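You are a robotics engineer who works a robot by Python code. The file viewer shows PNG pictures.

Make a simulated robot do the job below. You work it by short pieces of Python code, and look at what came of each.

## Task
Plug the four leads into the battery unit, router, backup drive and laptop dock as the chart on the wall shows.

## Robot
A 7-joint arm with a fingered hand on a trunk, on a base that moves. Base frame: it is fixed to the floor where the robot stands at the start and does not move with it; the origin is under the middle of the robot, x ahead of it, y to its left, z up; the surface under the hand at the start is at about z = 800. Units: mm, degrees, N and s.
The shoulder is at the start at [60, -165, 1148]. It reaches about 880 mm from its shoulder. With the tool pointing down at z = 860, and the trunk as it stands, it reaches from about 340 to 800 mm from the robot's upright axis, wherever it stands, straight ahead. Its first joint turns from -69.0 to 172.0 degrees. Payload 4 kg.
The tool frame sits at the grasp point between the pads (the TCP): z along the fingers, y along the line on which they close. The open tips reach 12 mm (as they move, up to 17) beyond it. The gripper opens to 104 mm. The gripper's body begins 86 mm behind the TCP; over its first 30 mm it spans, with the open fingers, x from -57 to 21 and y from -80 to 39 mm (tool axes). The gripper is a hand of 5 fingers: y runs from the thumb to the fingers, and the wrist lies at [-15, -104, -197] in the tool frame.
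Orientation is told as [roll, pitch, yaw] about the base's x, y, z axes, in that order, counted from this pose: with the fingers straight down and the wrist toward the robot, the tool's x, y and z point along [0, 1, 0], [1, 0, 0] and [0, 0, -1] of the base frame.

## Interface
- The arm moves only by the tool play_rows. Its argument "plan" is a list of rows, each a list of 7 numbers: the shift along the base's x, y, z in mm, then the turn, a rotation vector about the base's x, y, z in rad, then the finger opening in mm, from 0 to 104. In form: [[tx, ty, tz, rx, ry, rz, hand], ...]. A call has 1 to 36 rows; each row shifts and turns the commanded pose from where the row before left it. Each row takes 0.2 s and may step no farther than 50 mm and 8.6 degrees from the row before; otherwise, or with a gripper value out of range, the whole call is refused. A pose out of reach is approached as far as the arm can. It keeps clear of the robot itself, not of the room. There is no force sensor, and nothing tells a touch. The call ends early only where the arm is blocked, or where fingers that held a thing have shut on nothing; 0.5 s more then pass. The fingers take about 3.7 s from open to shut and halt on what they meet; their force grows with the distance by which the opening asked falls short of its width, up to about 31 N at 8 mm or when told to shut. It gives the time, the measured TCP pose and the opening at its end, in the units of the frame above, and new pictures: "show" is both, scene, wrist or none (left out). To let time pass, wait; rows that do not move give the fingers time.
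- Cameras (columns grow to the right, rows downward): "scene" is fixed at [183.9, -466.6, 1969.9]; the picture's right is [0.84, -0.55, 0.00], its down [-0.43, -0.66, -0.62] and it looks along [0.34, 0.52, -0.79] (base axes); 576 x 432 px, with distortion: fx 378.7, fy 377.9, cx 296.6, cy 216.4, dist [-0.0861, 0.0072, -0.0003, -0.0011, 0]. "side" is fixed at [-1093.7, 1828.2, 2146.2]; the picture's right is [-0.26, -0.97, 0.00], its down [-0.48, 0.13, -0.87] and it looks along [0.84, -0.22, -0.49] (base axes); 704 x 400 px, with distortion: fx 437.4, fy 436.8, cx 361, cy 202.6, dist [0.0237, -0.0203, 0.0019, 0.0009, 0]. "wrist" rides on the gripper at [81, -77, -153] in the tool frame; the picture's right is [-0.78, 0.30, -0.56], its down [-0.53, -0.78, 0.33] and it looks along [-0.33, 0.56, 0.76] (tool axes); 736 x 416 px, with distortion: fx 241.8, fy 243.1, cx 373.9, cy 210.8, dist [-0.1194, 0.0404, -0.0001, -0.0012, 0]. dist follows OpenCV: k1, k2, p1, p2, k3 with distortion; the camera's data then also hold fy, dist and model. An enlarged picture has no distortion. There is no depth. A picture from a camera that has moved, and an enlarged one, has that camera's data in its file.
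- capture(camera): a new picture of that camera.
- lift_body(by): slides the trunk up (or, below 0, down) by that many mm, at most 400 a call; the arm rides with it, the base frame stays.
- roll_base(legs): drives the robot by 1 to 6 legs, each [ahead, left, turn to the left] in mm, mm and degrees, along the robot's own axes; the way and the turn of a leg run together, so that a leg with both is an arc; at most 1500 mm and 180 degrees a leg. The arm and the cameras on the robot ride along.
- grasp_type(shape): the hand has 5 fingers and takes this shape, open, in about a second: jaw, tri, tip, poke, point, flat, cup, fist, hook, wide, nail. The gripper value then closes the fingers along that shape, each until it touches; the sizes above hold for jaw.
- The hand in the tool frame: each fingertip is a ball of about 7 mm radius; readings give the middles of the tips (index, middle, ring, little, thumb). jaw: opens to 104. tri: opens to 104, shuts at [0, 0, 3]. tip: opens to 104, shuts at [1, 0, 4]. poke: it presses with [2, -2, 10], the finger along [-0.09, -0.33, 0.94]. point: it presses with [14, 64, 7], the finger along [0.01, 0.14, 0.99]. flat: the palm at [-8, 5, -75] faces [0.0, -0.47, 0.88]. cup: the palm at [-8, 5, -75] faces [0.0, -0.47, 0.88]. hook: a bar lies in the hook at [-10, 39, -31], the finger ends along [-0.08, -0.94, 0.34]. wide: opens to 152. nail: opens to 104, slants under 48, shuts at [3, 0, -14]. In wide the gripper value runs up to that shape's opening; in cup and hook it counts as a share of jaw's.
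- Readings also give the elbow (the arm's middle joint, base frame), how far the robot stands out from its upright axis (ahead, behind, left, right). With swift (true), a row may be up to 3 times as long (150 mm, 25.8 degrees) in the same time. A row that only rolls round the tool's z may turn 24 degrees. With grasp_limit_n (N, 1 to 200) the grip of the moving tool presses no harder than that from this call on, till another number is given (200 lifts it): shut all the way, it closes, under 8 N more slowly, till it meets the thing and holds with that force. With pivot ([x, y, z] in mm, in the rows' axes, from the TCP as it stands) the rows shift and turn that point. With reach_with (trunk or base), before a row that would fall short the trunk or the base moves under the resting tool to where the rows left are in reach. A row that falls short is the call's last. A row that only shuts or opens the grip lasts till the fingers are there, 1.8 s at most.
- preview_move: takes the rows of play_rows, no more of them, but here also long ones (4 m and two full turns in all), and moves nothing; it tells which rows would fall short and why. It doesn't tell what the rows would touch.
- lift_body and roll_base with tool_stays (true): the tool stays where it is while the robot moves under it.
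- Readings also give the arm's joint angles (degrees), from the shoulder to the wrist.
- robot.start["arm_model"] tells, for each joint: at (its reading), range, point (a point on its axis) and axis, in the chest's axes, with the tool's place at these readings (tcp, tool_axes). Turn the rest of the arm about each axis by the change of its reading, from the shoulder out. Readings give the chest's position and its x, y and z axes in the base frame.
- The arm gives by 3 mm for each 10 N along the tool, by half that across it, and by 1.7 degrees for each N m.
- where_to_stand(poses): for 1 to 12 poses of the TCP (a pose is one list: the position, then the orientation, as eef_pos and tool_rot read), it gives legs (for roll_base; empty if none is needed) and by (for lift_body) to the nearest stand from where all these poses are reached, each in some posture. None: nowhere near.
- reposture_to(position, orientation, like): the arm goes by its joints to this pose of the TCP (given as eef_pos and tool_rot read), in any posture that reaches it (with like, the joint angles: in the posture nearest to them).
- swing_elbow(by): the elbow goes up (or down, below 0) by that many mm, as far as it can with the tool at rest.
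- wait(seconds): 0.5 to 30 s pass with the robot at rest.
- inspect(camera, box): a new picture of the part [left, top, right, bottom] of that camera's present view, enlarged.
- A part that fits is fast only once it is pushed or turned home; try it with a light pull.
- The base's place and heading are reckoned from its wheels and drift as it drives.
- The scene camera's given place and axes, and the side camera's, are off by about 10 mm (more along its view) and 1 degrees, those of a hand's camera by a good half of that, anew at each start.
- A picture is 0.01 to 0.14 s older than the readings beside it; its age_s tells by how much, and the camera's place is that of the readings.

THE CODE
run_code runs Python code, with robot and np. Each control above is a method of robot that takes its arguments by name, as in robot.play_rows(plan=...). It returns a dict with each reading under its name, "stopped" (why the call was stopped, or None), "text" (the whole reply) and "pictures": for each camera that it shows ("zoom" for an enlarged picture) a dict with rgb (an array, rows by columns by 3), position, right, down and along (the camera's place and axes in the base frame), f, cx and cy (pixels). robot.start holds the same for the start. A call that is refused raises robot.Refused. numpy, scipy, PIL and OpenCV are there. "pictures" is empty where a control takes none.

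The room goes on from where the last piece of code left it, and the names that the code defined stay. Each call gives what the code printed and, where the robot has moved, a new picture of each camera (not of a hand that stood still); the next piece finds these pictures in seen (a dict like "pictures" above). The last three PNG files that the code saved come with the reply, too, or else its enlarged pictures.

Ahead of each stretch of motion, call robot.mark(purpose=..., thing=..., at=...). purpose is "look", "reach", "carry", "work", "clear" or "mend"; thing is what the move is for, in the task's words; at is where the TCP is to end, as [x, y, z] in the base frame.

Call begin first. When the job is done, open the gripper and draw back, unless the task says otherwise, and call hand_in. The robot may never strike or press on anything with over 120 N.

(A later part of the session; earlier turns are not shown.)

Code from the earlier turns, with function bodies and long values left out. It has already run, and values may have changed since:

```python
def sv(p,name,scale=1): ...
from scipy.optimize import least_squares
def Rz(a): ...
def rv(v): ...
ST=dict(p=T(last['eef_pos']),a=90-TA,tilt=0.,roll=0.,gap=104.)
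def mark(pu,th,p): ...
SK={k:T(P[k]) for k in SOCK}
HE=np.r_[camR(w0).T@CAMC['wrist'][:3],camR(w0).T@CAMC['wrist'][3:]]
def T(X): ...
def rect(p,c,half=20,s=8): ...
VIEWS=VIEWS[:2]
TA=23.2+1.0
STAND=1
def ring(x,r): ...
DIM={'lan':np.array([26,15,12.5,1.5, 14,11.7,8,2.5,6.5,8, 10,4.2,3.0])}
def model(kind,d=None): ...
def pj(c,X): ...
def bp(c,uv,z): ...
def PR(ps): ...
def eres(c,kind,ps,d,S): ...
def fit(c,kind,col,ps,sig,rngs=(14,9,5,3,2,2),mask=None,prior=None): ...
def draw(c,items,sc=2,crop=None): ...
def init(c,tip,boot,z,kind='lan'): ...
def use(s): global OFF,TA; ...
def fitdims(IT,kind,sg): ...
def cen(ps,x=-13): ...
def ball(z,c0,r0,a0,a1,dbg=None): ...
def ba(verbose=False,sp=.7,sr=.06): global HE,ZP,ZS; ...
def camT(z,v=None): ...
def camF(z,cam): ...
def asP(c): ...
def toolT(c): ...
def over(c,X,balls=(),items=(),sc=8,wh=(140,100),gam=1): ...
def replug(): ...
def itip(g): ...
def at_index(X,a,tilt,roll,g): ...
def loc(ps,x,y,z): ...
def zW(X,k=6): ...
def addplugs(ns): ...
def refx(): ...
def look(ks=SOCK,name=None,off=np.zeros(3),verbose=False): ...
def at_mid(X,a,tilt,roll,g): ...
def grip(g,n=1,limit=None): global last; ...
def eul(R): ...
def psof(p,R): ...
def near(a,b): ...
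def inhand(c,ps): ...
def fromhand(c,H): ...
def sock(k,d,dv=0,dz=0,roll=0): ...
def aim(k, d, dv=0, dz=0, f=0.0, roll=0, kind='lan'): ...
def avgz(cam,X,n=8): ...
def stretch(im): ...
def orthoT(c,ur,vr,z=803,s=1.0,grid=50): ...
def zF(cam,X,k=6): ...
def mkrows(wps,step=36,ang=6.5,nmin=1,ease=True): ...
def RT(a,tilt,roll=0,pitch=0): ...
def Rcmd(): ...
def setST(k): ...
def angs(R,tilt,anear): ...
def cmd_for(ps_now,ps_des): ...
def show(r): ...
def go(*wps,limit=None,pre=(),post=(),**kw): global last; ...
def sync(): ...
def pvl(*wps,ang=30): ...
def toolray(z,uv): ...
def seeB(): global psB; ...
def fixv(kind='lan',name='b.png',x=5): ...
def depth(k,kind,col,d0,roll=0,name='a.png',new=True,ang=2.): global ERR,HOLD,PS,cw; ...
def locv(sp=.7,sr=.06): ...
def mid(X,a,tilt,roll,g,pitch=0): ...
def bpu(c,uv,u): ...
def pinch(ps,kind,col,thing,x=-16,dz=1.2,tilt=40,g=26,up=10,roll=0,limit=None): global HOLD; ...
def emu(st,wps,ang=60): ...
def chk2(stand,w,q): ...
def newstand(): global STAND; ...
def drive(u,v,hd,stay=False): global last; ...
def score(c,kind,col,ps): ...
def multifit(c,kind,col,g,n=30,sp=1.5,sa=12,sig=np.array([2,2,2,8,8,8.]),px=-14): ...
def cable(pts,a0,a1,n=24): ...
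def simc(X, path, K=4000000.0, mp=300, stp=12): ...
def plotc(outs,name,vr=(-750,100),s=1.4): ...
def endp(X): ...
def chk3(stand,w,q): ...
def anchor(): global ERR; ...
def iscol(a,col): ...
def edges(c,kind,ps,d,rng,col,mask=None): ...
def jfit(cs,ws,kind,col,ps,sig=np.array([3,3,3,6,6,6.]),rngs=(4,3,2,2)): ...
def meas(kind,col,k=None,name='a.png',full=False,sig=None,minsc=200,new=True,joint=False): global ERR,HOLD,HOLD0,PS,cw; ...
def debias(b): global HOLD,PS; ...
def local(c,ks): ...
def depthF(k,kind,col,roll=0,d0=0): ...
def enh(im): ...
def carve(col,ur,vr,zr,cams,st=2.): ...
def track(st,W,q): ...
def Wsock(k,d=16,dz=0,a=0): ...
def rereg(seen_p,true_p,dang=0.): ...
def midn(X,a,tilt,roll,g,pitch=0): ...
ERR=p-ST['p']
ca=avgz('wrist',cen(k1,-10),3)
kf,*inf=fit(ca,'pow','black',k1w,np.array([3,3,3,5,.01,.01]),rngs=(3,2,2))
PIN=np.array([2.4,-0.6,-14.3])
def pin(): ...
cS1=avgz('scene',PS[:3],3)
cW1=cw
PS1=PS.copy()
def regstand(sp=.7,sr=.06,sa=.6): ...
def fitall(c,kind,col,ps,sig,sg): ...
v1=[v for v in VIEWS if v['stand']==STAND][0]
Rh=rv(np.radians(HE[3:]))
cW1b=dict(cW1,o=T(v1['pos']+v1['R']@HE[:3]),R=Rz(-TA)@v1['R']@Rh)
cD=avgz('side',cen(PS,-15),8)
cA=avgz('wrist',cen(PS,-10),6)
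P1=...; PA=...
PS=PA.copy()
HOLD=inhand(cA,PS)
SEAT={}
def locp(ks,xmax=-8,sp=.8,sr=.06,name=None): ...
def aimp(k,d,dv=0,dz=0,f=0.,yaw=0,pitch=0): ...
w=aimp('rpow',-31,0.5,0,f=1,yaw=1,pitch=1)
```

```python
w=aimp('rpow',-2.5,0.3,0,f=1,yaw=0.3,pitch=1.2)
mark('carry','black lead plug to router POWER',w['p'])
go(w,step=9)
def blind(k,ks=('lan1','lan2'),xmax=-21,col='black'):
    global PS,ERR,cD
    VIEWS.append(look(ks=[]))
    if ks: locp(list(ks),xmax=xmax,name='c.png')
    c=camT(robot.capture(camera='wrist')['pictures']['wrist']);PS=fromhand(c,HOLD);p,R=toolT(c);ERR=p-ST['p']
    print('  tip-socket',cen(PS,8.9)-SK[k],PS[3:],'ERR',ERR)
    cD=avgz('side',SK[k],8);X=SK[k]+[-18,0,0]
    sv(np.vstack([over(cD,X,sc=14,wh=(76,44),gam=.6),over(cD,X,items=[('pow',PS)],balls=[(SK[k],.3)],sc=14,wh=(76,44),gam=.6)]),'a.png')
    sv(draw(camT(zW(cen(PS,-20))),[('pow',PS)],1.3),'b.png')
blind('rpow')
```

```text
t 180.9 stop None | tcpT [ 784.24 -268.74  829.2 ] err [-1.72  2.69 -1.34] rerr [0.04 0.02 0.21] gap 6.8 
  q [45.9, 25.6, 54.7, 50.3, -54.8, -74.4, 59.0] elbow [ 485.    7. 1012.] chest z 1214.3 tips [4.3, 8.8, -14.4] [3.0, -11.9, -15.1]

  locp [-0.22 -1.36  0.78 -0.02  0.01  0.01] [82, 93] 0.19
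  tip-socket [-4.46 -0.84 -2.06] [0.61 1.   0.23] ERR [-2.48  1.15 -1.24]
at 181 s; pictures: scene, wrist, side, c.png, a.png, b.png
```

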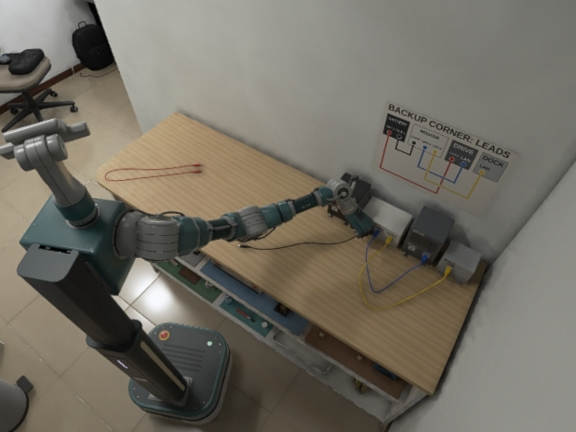

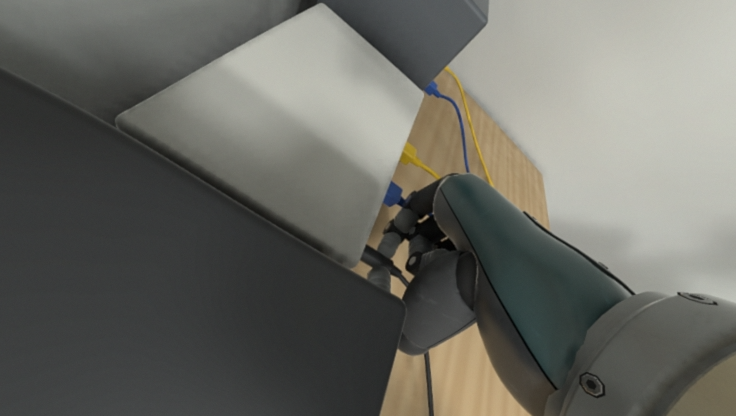

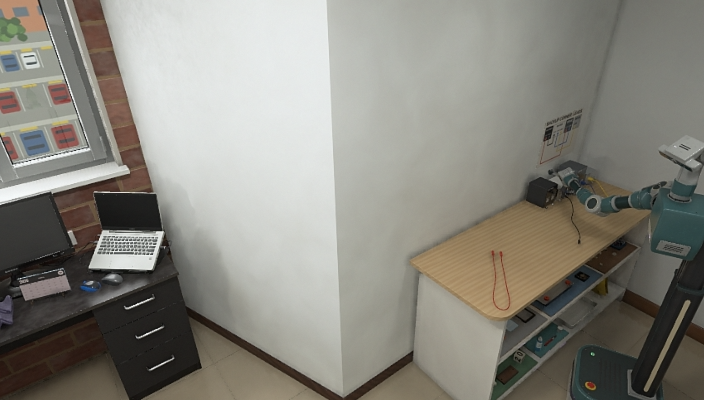

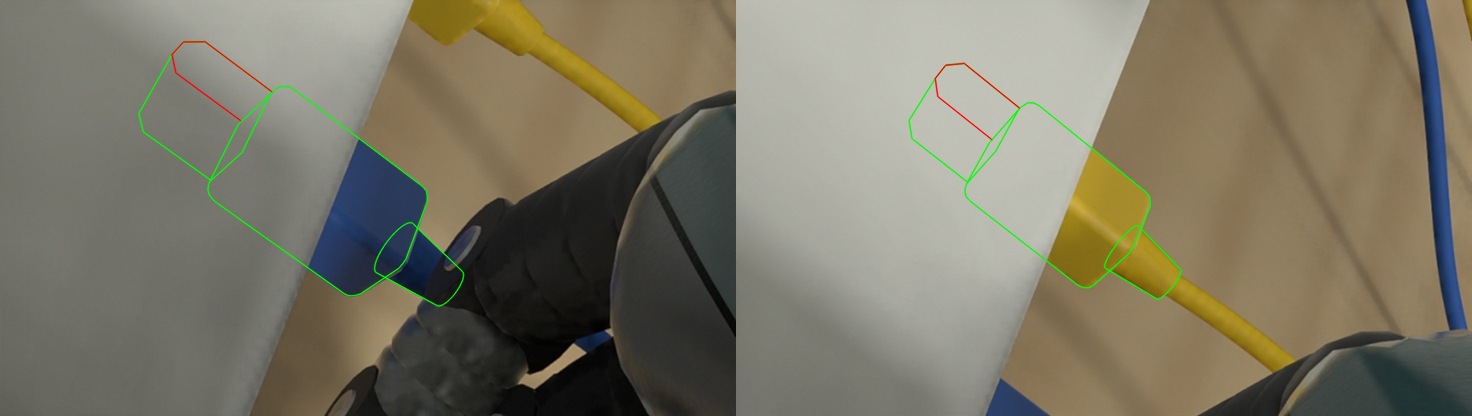

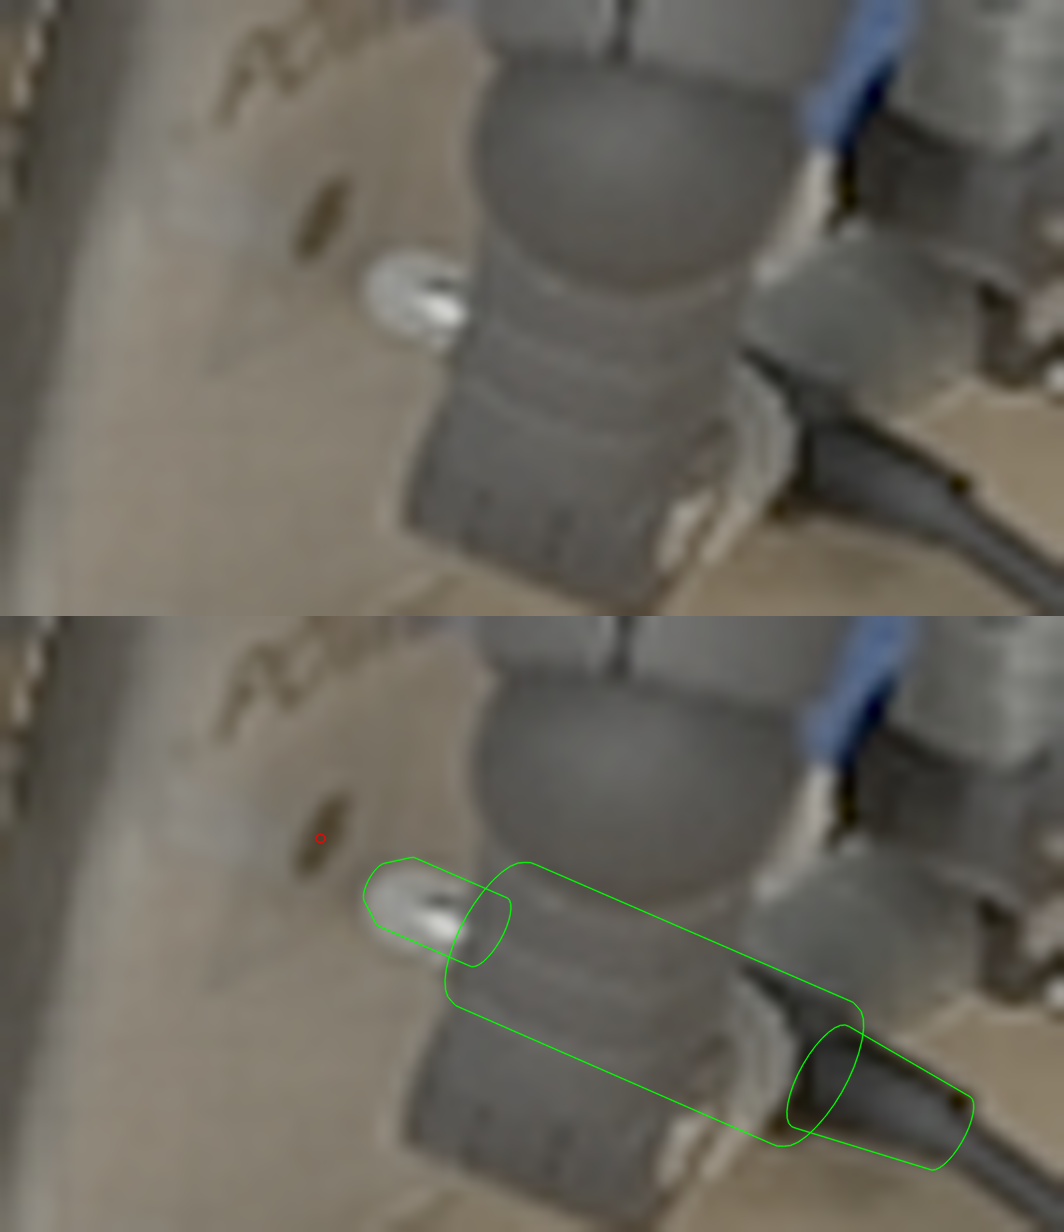

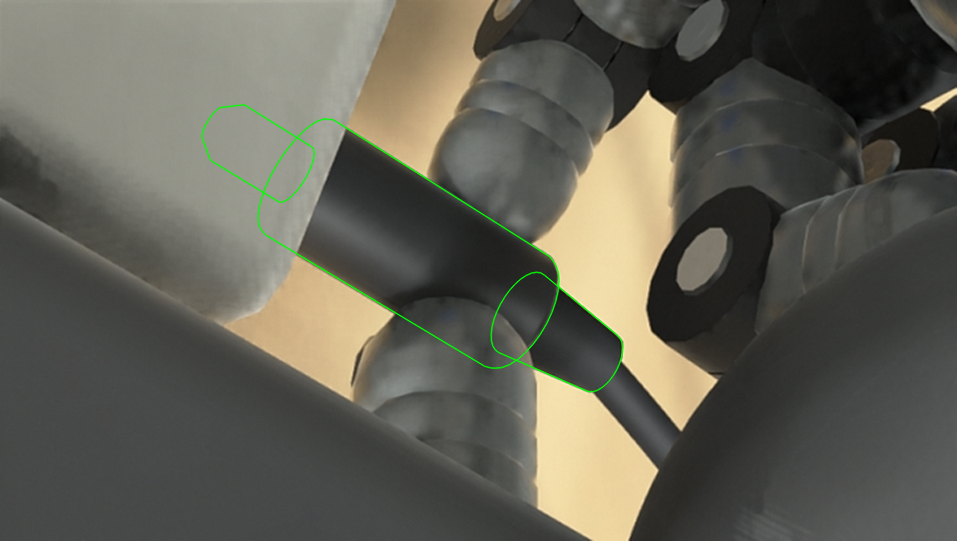

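```python
W=[aimp('rpow',-2,0.4,0.8),aimp('rpow',2.0,0.4,0.8)]
mark('work','black lead plug into router POWER',W[-1]['p'])
go(*W,step=2)
blind('rpow',xmax=-24)
```

```text
t 182.4 stop None | tcpT [ 789.72 -268.06  832.  ] err [-2.7   2.13 -1.4 ] rerr [ 0.04 -0.08  0.11] gap 6.6 
  q [47.2, 26.4, 53.9, 48.0, -55.3, -74.3, 60.1] elbow [ 486.    3. 1019.] chest z 1213.8 tips [4.3, 8.8, -14.4] [3.0, -11.9, -15.1]

  locp [-0.65 -0.35  0.94 -0.02  0.02 -0.01] [30, 77] 0.22
  tip-socket [1.81 0.19 1.6 ] [0.61 1.15 0.21] ERR [-2.63  0.94 -0.52]
at 182 s; pictures: scene, wrist, side, c.png, a.png, b.png
```

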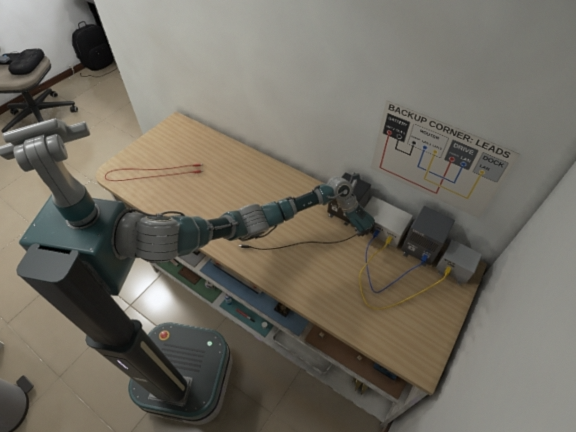

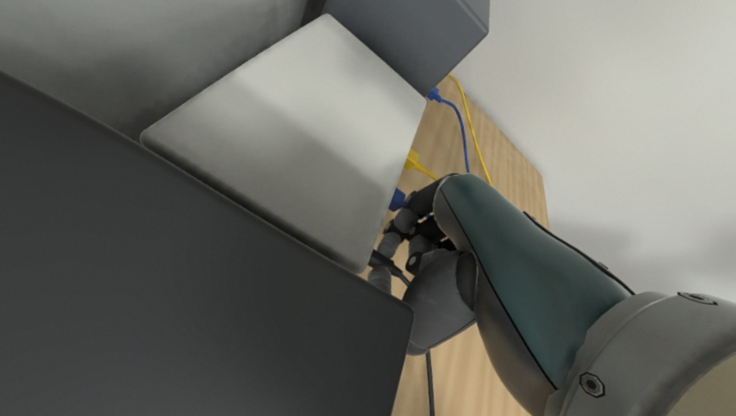

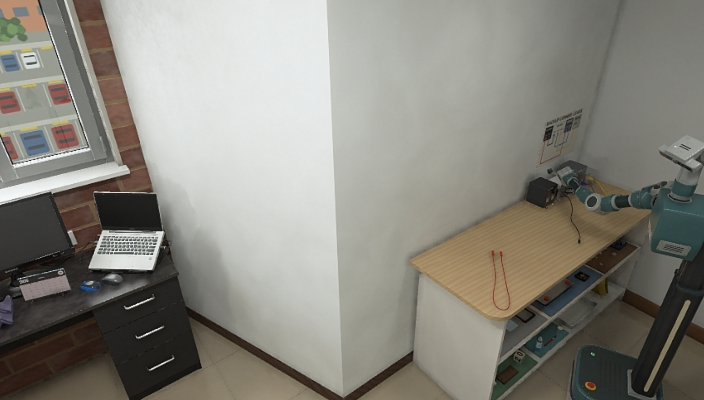

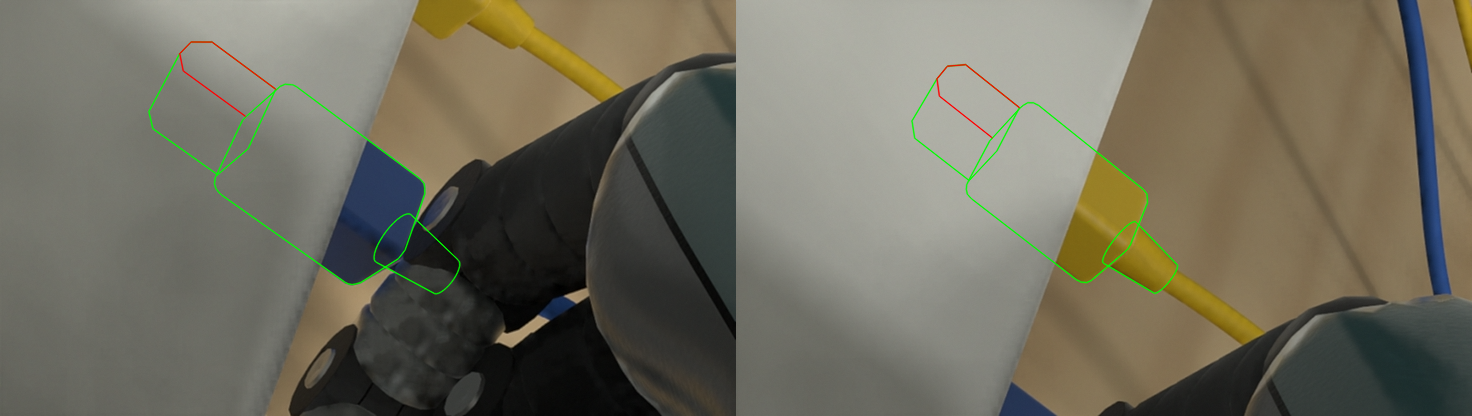

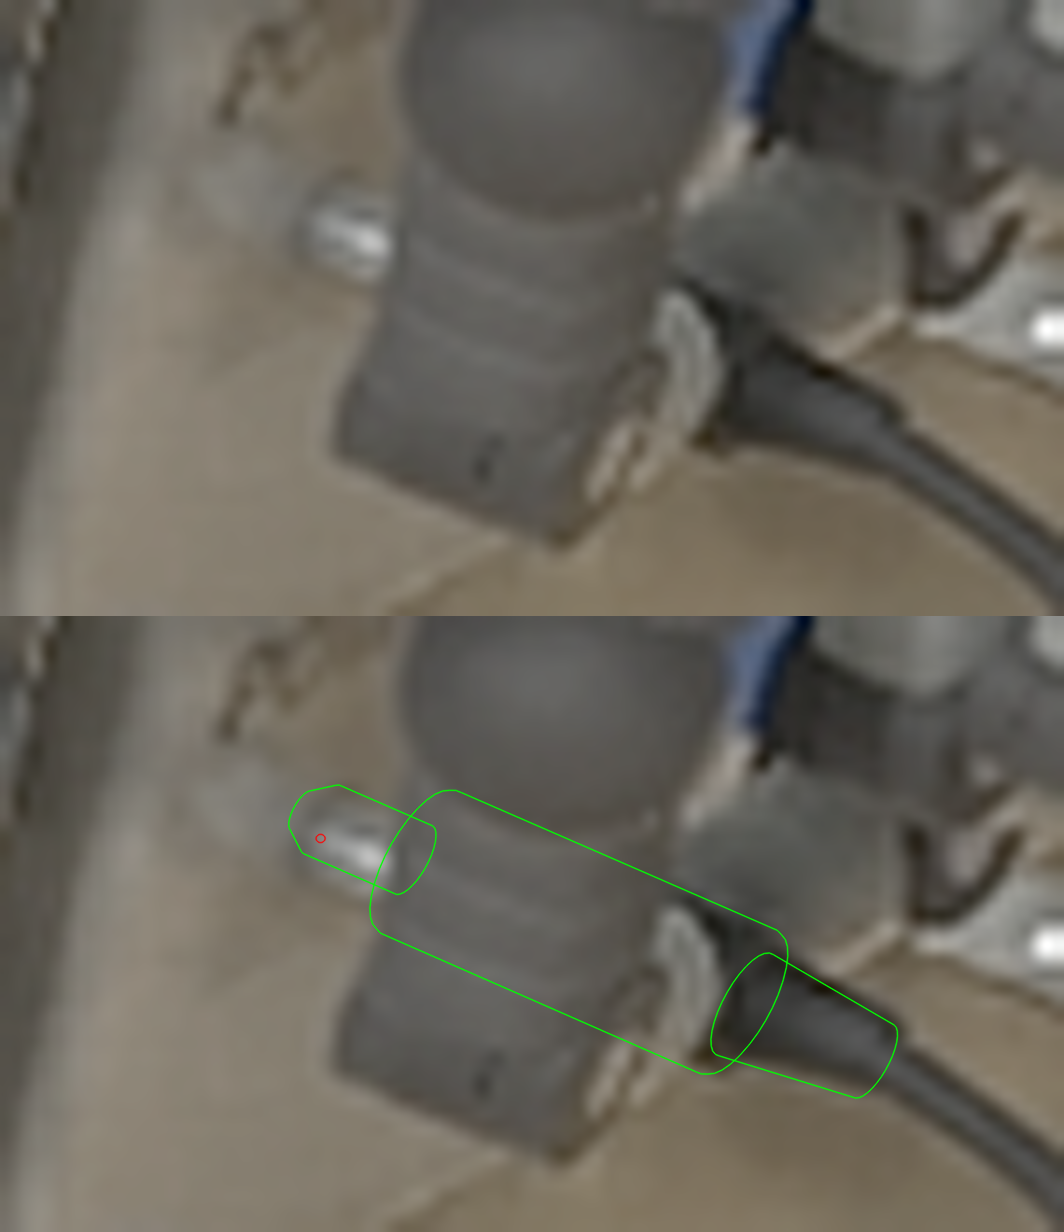

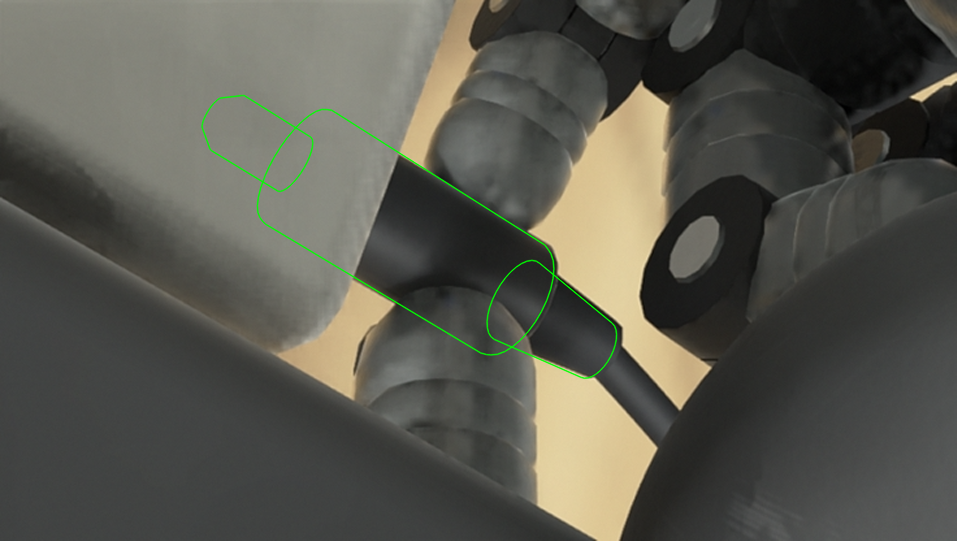

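```python
p0=ST['p'].copy();ERR0=ERR.copy()
W=[dict(p=p0+[2,0,-1.1]),dict(p=p0+[8,0.2,-1.2])]
mark('work','black lead plug into router POWER',W[-1]['p'])
go(*W,step=2,limit=13)
blind('rpow',ks=['lan2'],xmax=-27)
def sdepth(k,col,d0):
    g=sock(k,d0);c=avgz('side',cen(g,-15),6);a_,b_=pj(c,cen(g,-23)),pj(c,cen(g,-36));e=(a_-b_)/np.linalg.norm(a_-b_)
    best=None
    for dd in (-3,-1.5,0,1.5,3):
        q,*inf=fit(c,'pow',col,g+[dd,0,0,0,0,0],np.array([4,.1,.2,.01,4,.01]),rngs=(3,2,2),mask=lambda x:(x-a_)@e>0)
        print('   ',q[:3]-SK[k],q[3:],inf[:2])
sdepth('rpow','black',2)
```

```text
t 183.9 stop None | tcpT [ 795.88 -269.02  832.1 ] err [-4.54  0.98 -0.1 ] rerr [-0.06  0.22 -0.09] gap 6.1 
  q [48.9, 28.0, 52.9, 43.4, -56.2, -73.4, 62.5] elbow [ 494.   -5. 1033.] chest z 1213.2 tips [4.3, 8.8, -14.4] [0.6, -11.4, -16.1]

  locp [-0.55 -0.24  0.74 -0.02  0.01 -0.01] [46] 0.17
  tip-socket [ 8.43 -0.84  1.2 ] [0.32 0.94 0.19] ERR [-4.07 -0.14  0.4 ]
    [-5.86 -0.    0.02] [ 0.   -3.73  0.  ] [8, 0.03]
    [-5.74 -0.    0.02] [ 0.   -3.85  0.  ] [8, 0.11]
    [-5.34 -0.    0.02] [ 0.   -3.86  0.  ] [7, 0.23]
    [-5.08 -0.    0.02] [ 0.   -3.69  0.  ] [7, 0.17]
    [-1.08 -0.    0.01] [ 0.   -3.16 -0.  ] [7, 0.36]
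at 184 s; pictures: scene, wrist, side, c.png, a.png, b.png
```

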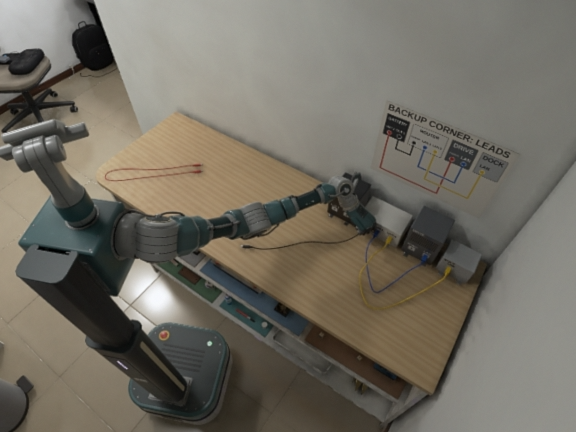

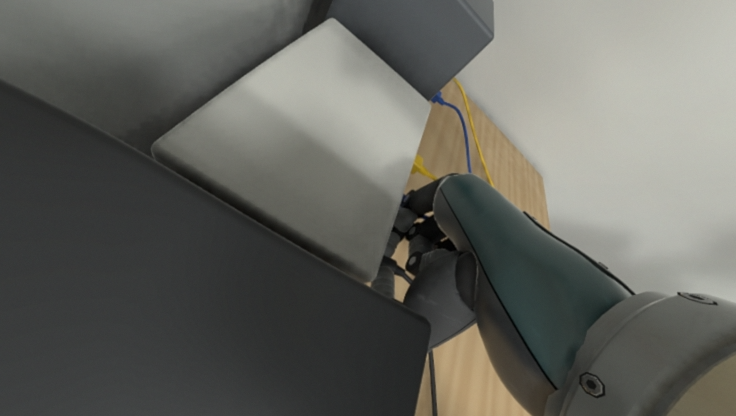

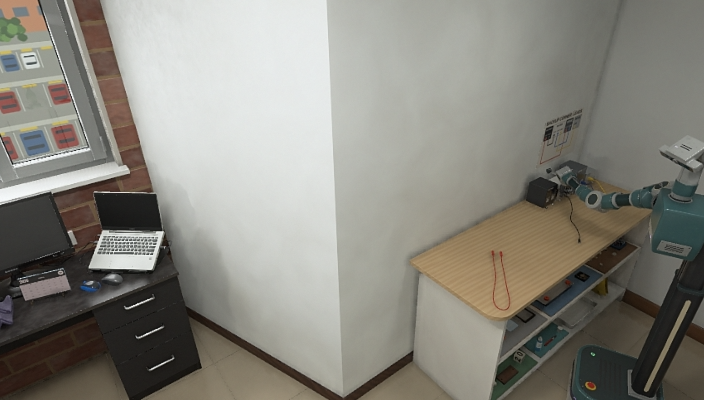

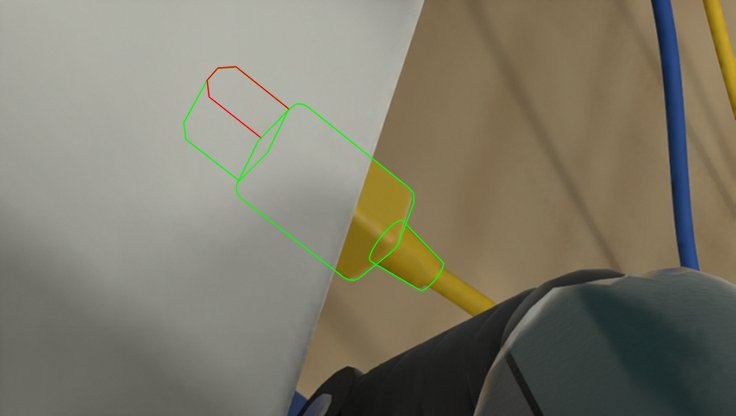

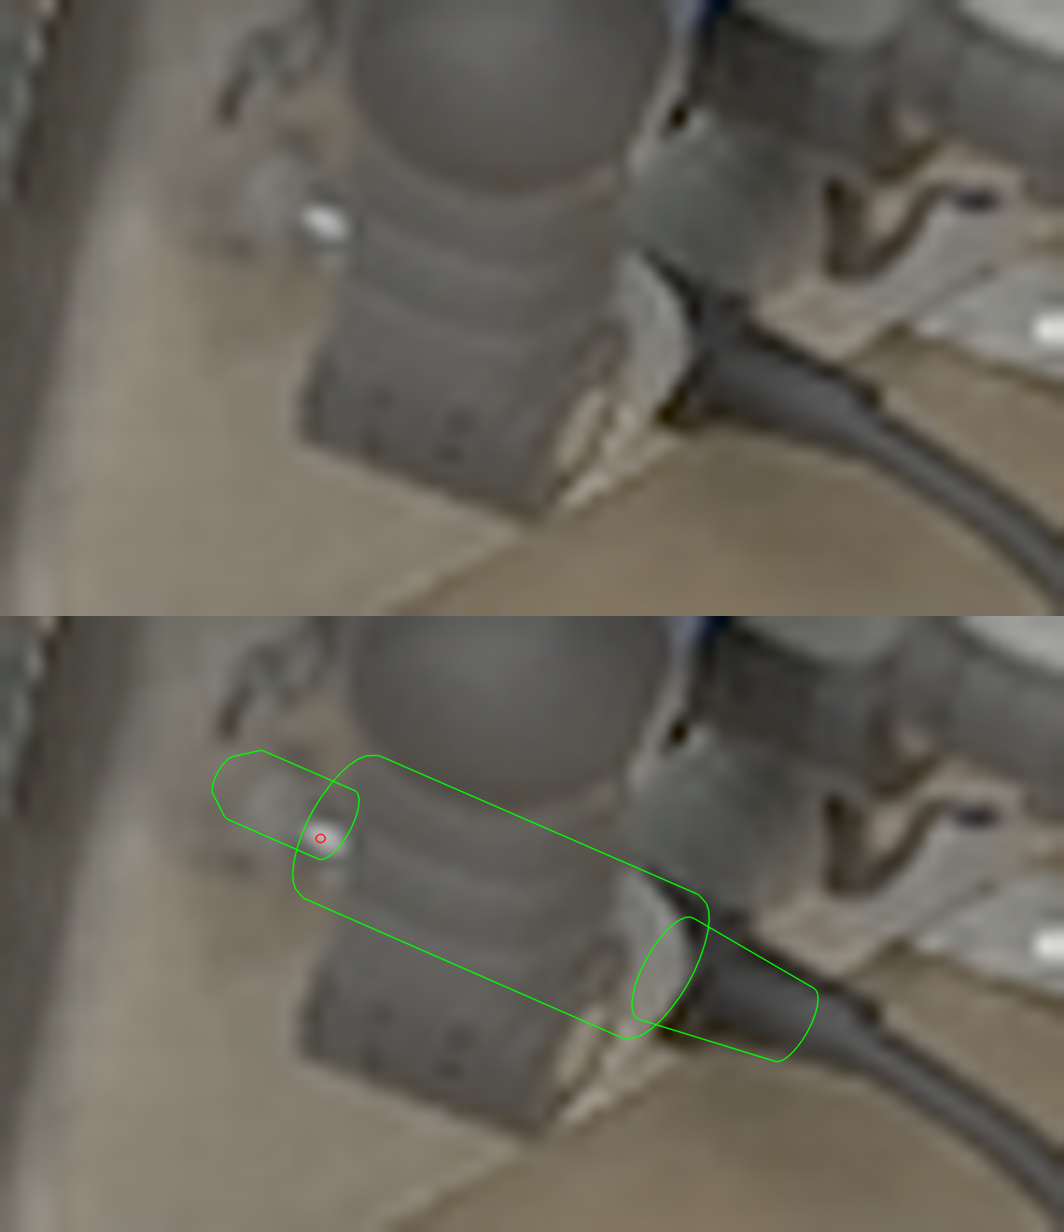

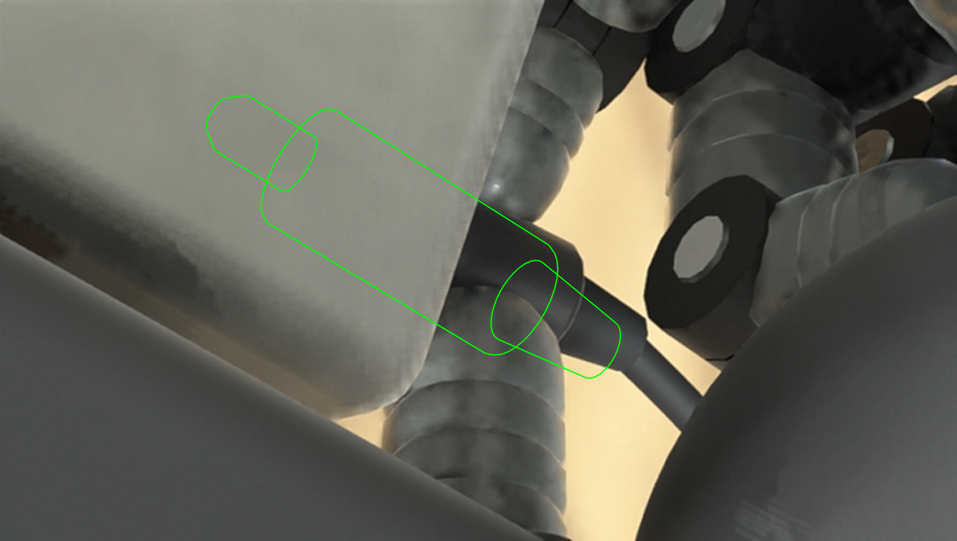

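```python
def jdepth(k,col,g0,xw=-19,xs=-22,name='a.png',cams=('wrist','side')):
    global PS
    cs=[avgz(cm,cen(sock(k,3),-20),3 if cm=='wrist' else 6) for cm in cams];xm=[xw if cm=='wrist' else xs for cm in cams];wt=[.35 if cm=='wrist' else 1.5 for cm in cams]
    def P(x):
        ps=np.r_[0,0,0,x[1],x[2],0.];ps[:3]=SK[k]+[0,x[3],x[4]]+PR(ps)[:,0]*x[0];return ps
    x=np.r_[g0,0,0.];x0=x.copy()
    for rw,rs in [(24,3),(16,3),(9,3),(5,2),(3,2),(2,2)]:
        Ss=[];rr=[rw if cm=='wrist' else rs for cm in cams]
        for c,m,rng in zip(cs,xm,rr):
            q=P(x);a_,b_=pj(c,cen(q,m)),pj(c,cen(q,-40));e=(a_-b_)/np.linalg.norm(a_-b_);Ss.append(edges(c,'pow',q,None,rng,col,mask=lambda y:(y-a_)@e>0))
        rob=lambda e,rng:np.sign(e)*np.sqrt(np.log1p((e/(rng/3))**2))*(rng/3)/.7
        x=least_squares(lambda x:np.concatenate([w*rob(eres(c,'pow',P(x),None,S),r_) for c,S,w,r_ in zip(cs,Ss,wt,rr) if len(S)]+[(x-x0)/[3,5,5,.15,.15]]),x).x
    PS=P(x);print(k,'shoulder,yaw,pitch,dv,dz',x,[len(S) for S in Ss])
    ims=[over(c,cen(PS,-20),items=[('pow',PS)],sc=(2 if cm=='wrist' else 12 if cm=='side' else 6),wh=((400,300) if cm=='wrist' else (66,50) if cm=='side' else (110,100)),gam=.6) for c,cm in zip(cs,cams)]
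    sv(np.hstack(ims),name);return x
x=jdepth('rpow','black',[-4.3,4.5,-2])
```

```text
rpow shoulder,yaw,pitch,dv,dz [-3.8   4.93 -0.15 -0.05  0.04] [85, 7]
at 184 s; pictures: a.png
```

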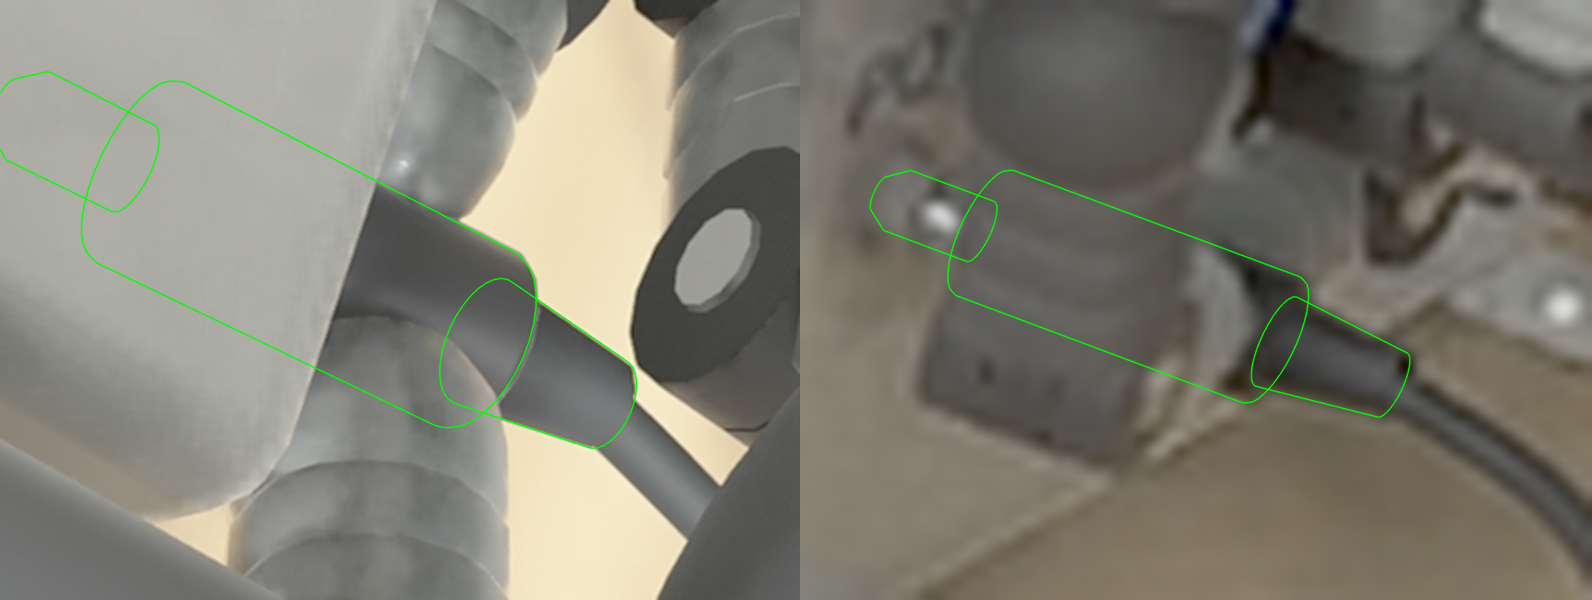

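```python
p0=ST['p'].copy()
W=[dict(p=p0+[2,2.2,-0.2]),dict(p=p0+[6.5,3.0,-0.5])]
mark('work','black lead plug into router POWER',W[-1]['p'])
go(*W,step=2,limit=14)
blind('rpow',ks=['lan2'],xmax=-27)
x=jdepth('rpow','black',[-0.7,1,0],xw=-23,name='c.png')
```

```text
t 185.4 stop None | tcpT [ 799.32 -268.72  831.4 ] err [-7.6  -1.73 -0.3 ] rerr [ 0.04 -0.18 -0.79] gap 5.7 
  q [49.7, 28.6, 52.5, 41.4, -56.7, -73.2, 64.4] elbow [ 497.   -6. 1032.] chest z 1213.6 tips [9.5, 9.3, -14.1] [2.9, -11.5, -14.3]

  locp [-0.38 -0.14  0.44 -0.01  0.01 -0.01] [45] 0.17
  tip-socket [11.77 -0.37  1.59] [-0.46  1.24  0.24] ERR [-7.18 -2.23  1.12]
rpow shoulder,yaw,pitch,dv,dz [ 0.34  2.33  0.85 -0.03  0.02] [73, 7]
at 185 s; pictures: scene, wrist, side, a.png, b.png, c.png
```

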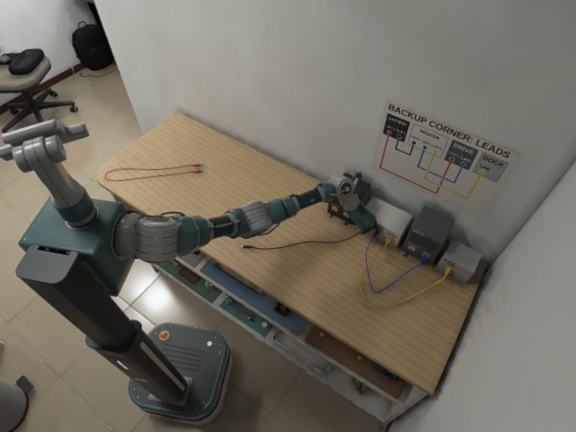

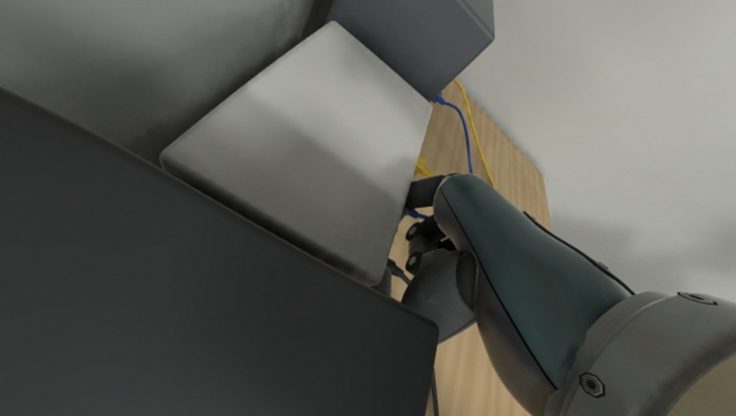

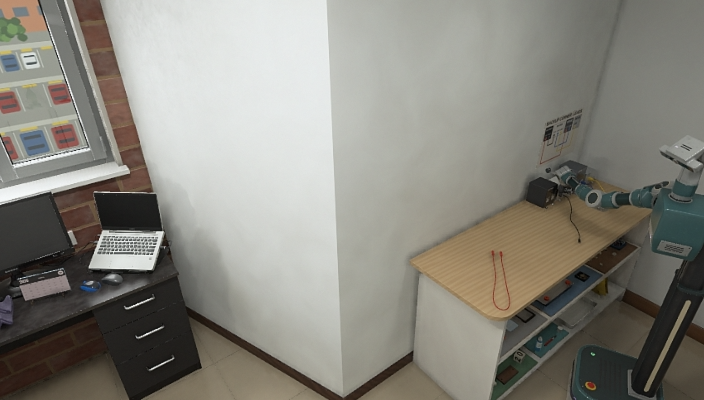

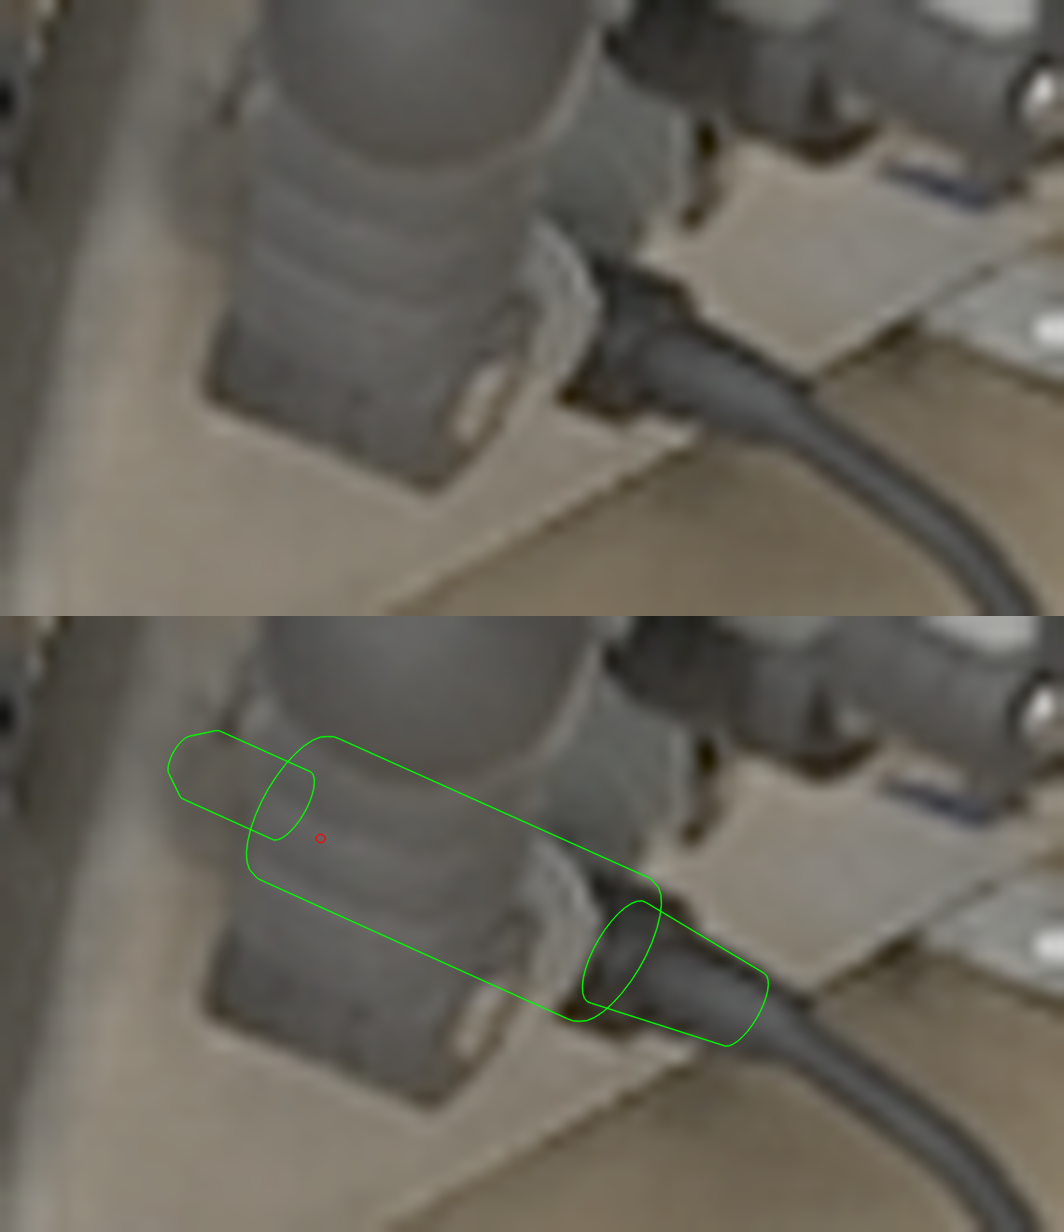

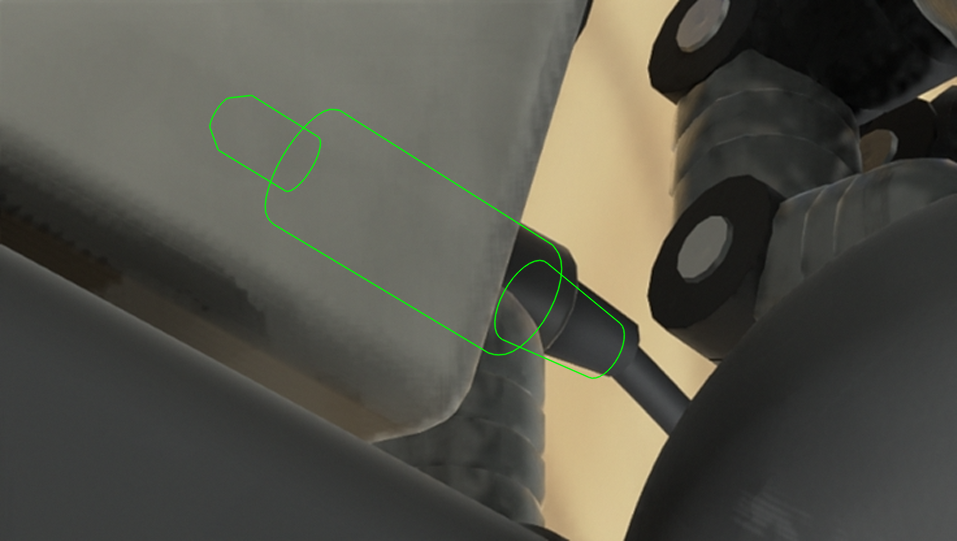

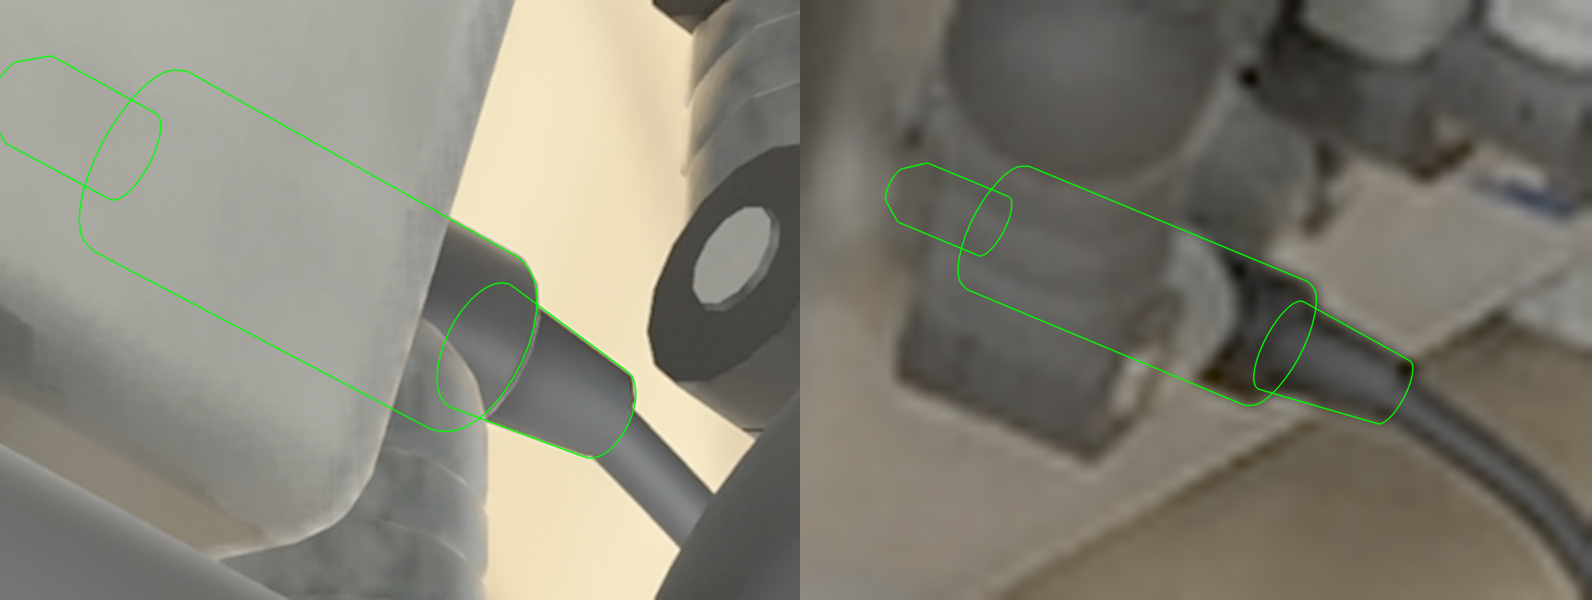

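```python
w=dict(p=ST['p']+[-8.5,-2.6,0.3])
mark('work','black lead plug in router POWER (light pull)',w['p'])
go(w,step=4,limit=10)
blind('rpow',ks=['lan2'],xmax=-27)
x=jdepth('rpow','black',[0,1,0],xw=-23,name='c.png')
cs=avgz('scene',np.array([530,60,807.]),3);sv(orthoT(cs,(450,620),(-40,160),z=807,s=5,grid=20),'a.png')
```

```text
t 186.4 stop None | tcpT [ 799.78 -265.08  832.  ] err [ 1.36  4.51 -0.  ] rerr [0.04 0.02 0.01] gap 6.0 
  q [48.6, 27.6, 52.9, 44.5, -55.9, -73.7, 62.2] elbow [ 494.   -5. 1029.] chest z 1213.1 tips [3.1, 9.9, -13.7] [4.2, -12.1, -15.3]

  locp [-0.01 -0.03 -0.02 -0.    0.    0.  ] [45] 0.21
  tip-socket [11.85  3.11  2.41] [0.46 1.11 0.12] ERR [1.4  3.32 1.71]
rpow shoulder,yaw,pitch,dv,dz [ 2.73 -5.46  0.18  0.04 -0.03] [34, 7]
at 186 s; pictures: scene, wrist, side, b.png, c.png, a.png
```

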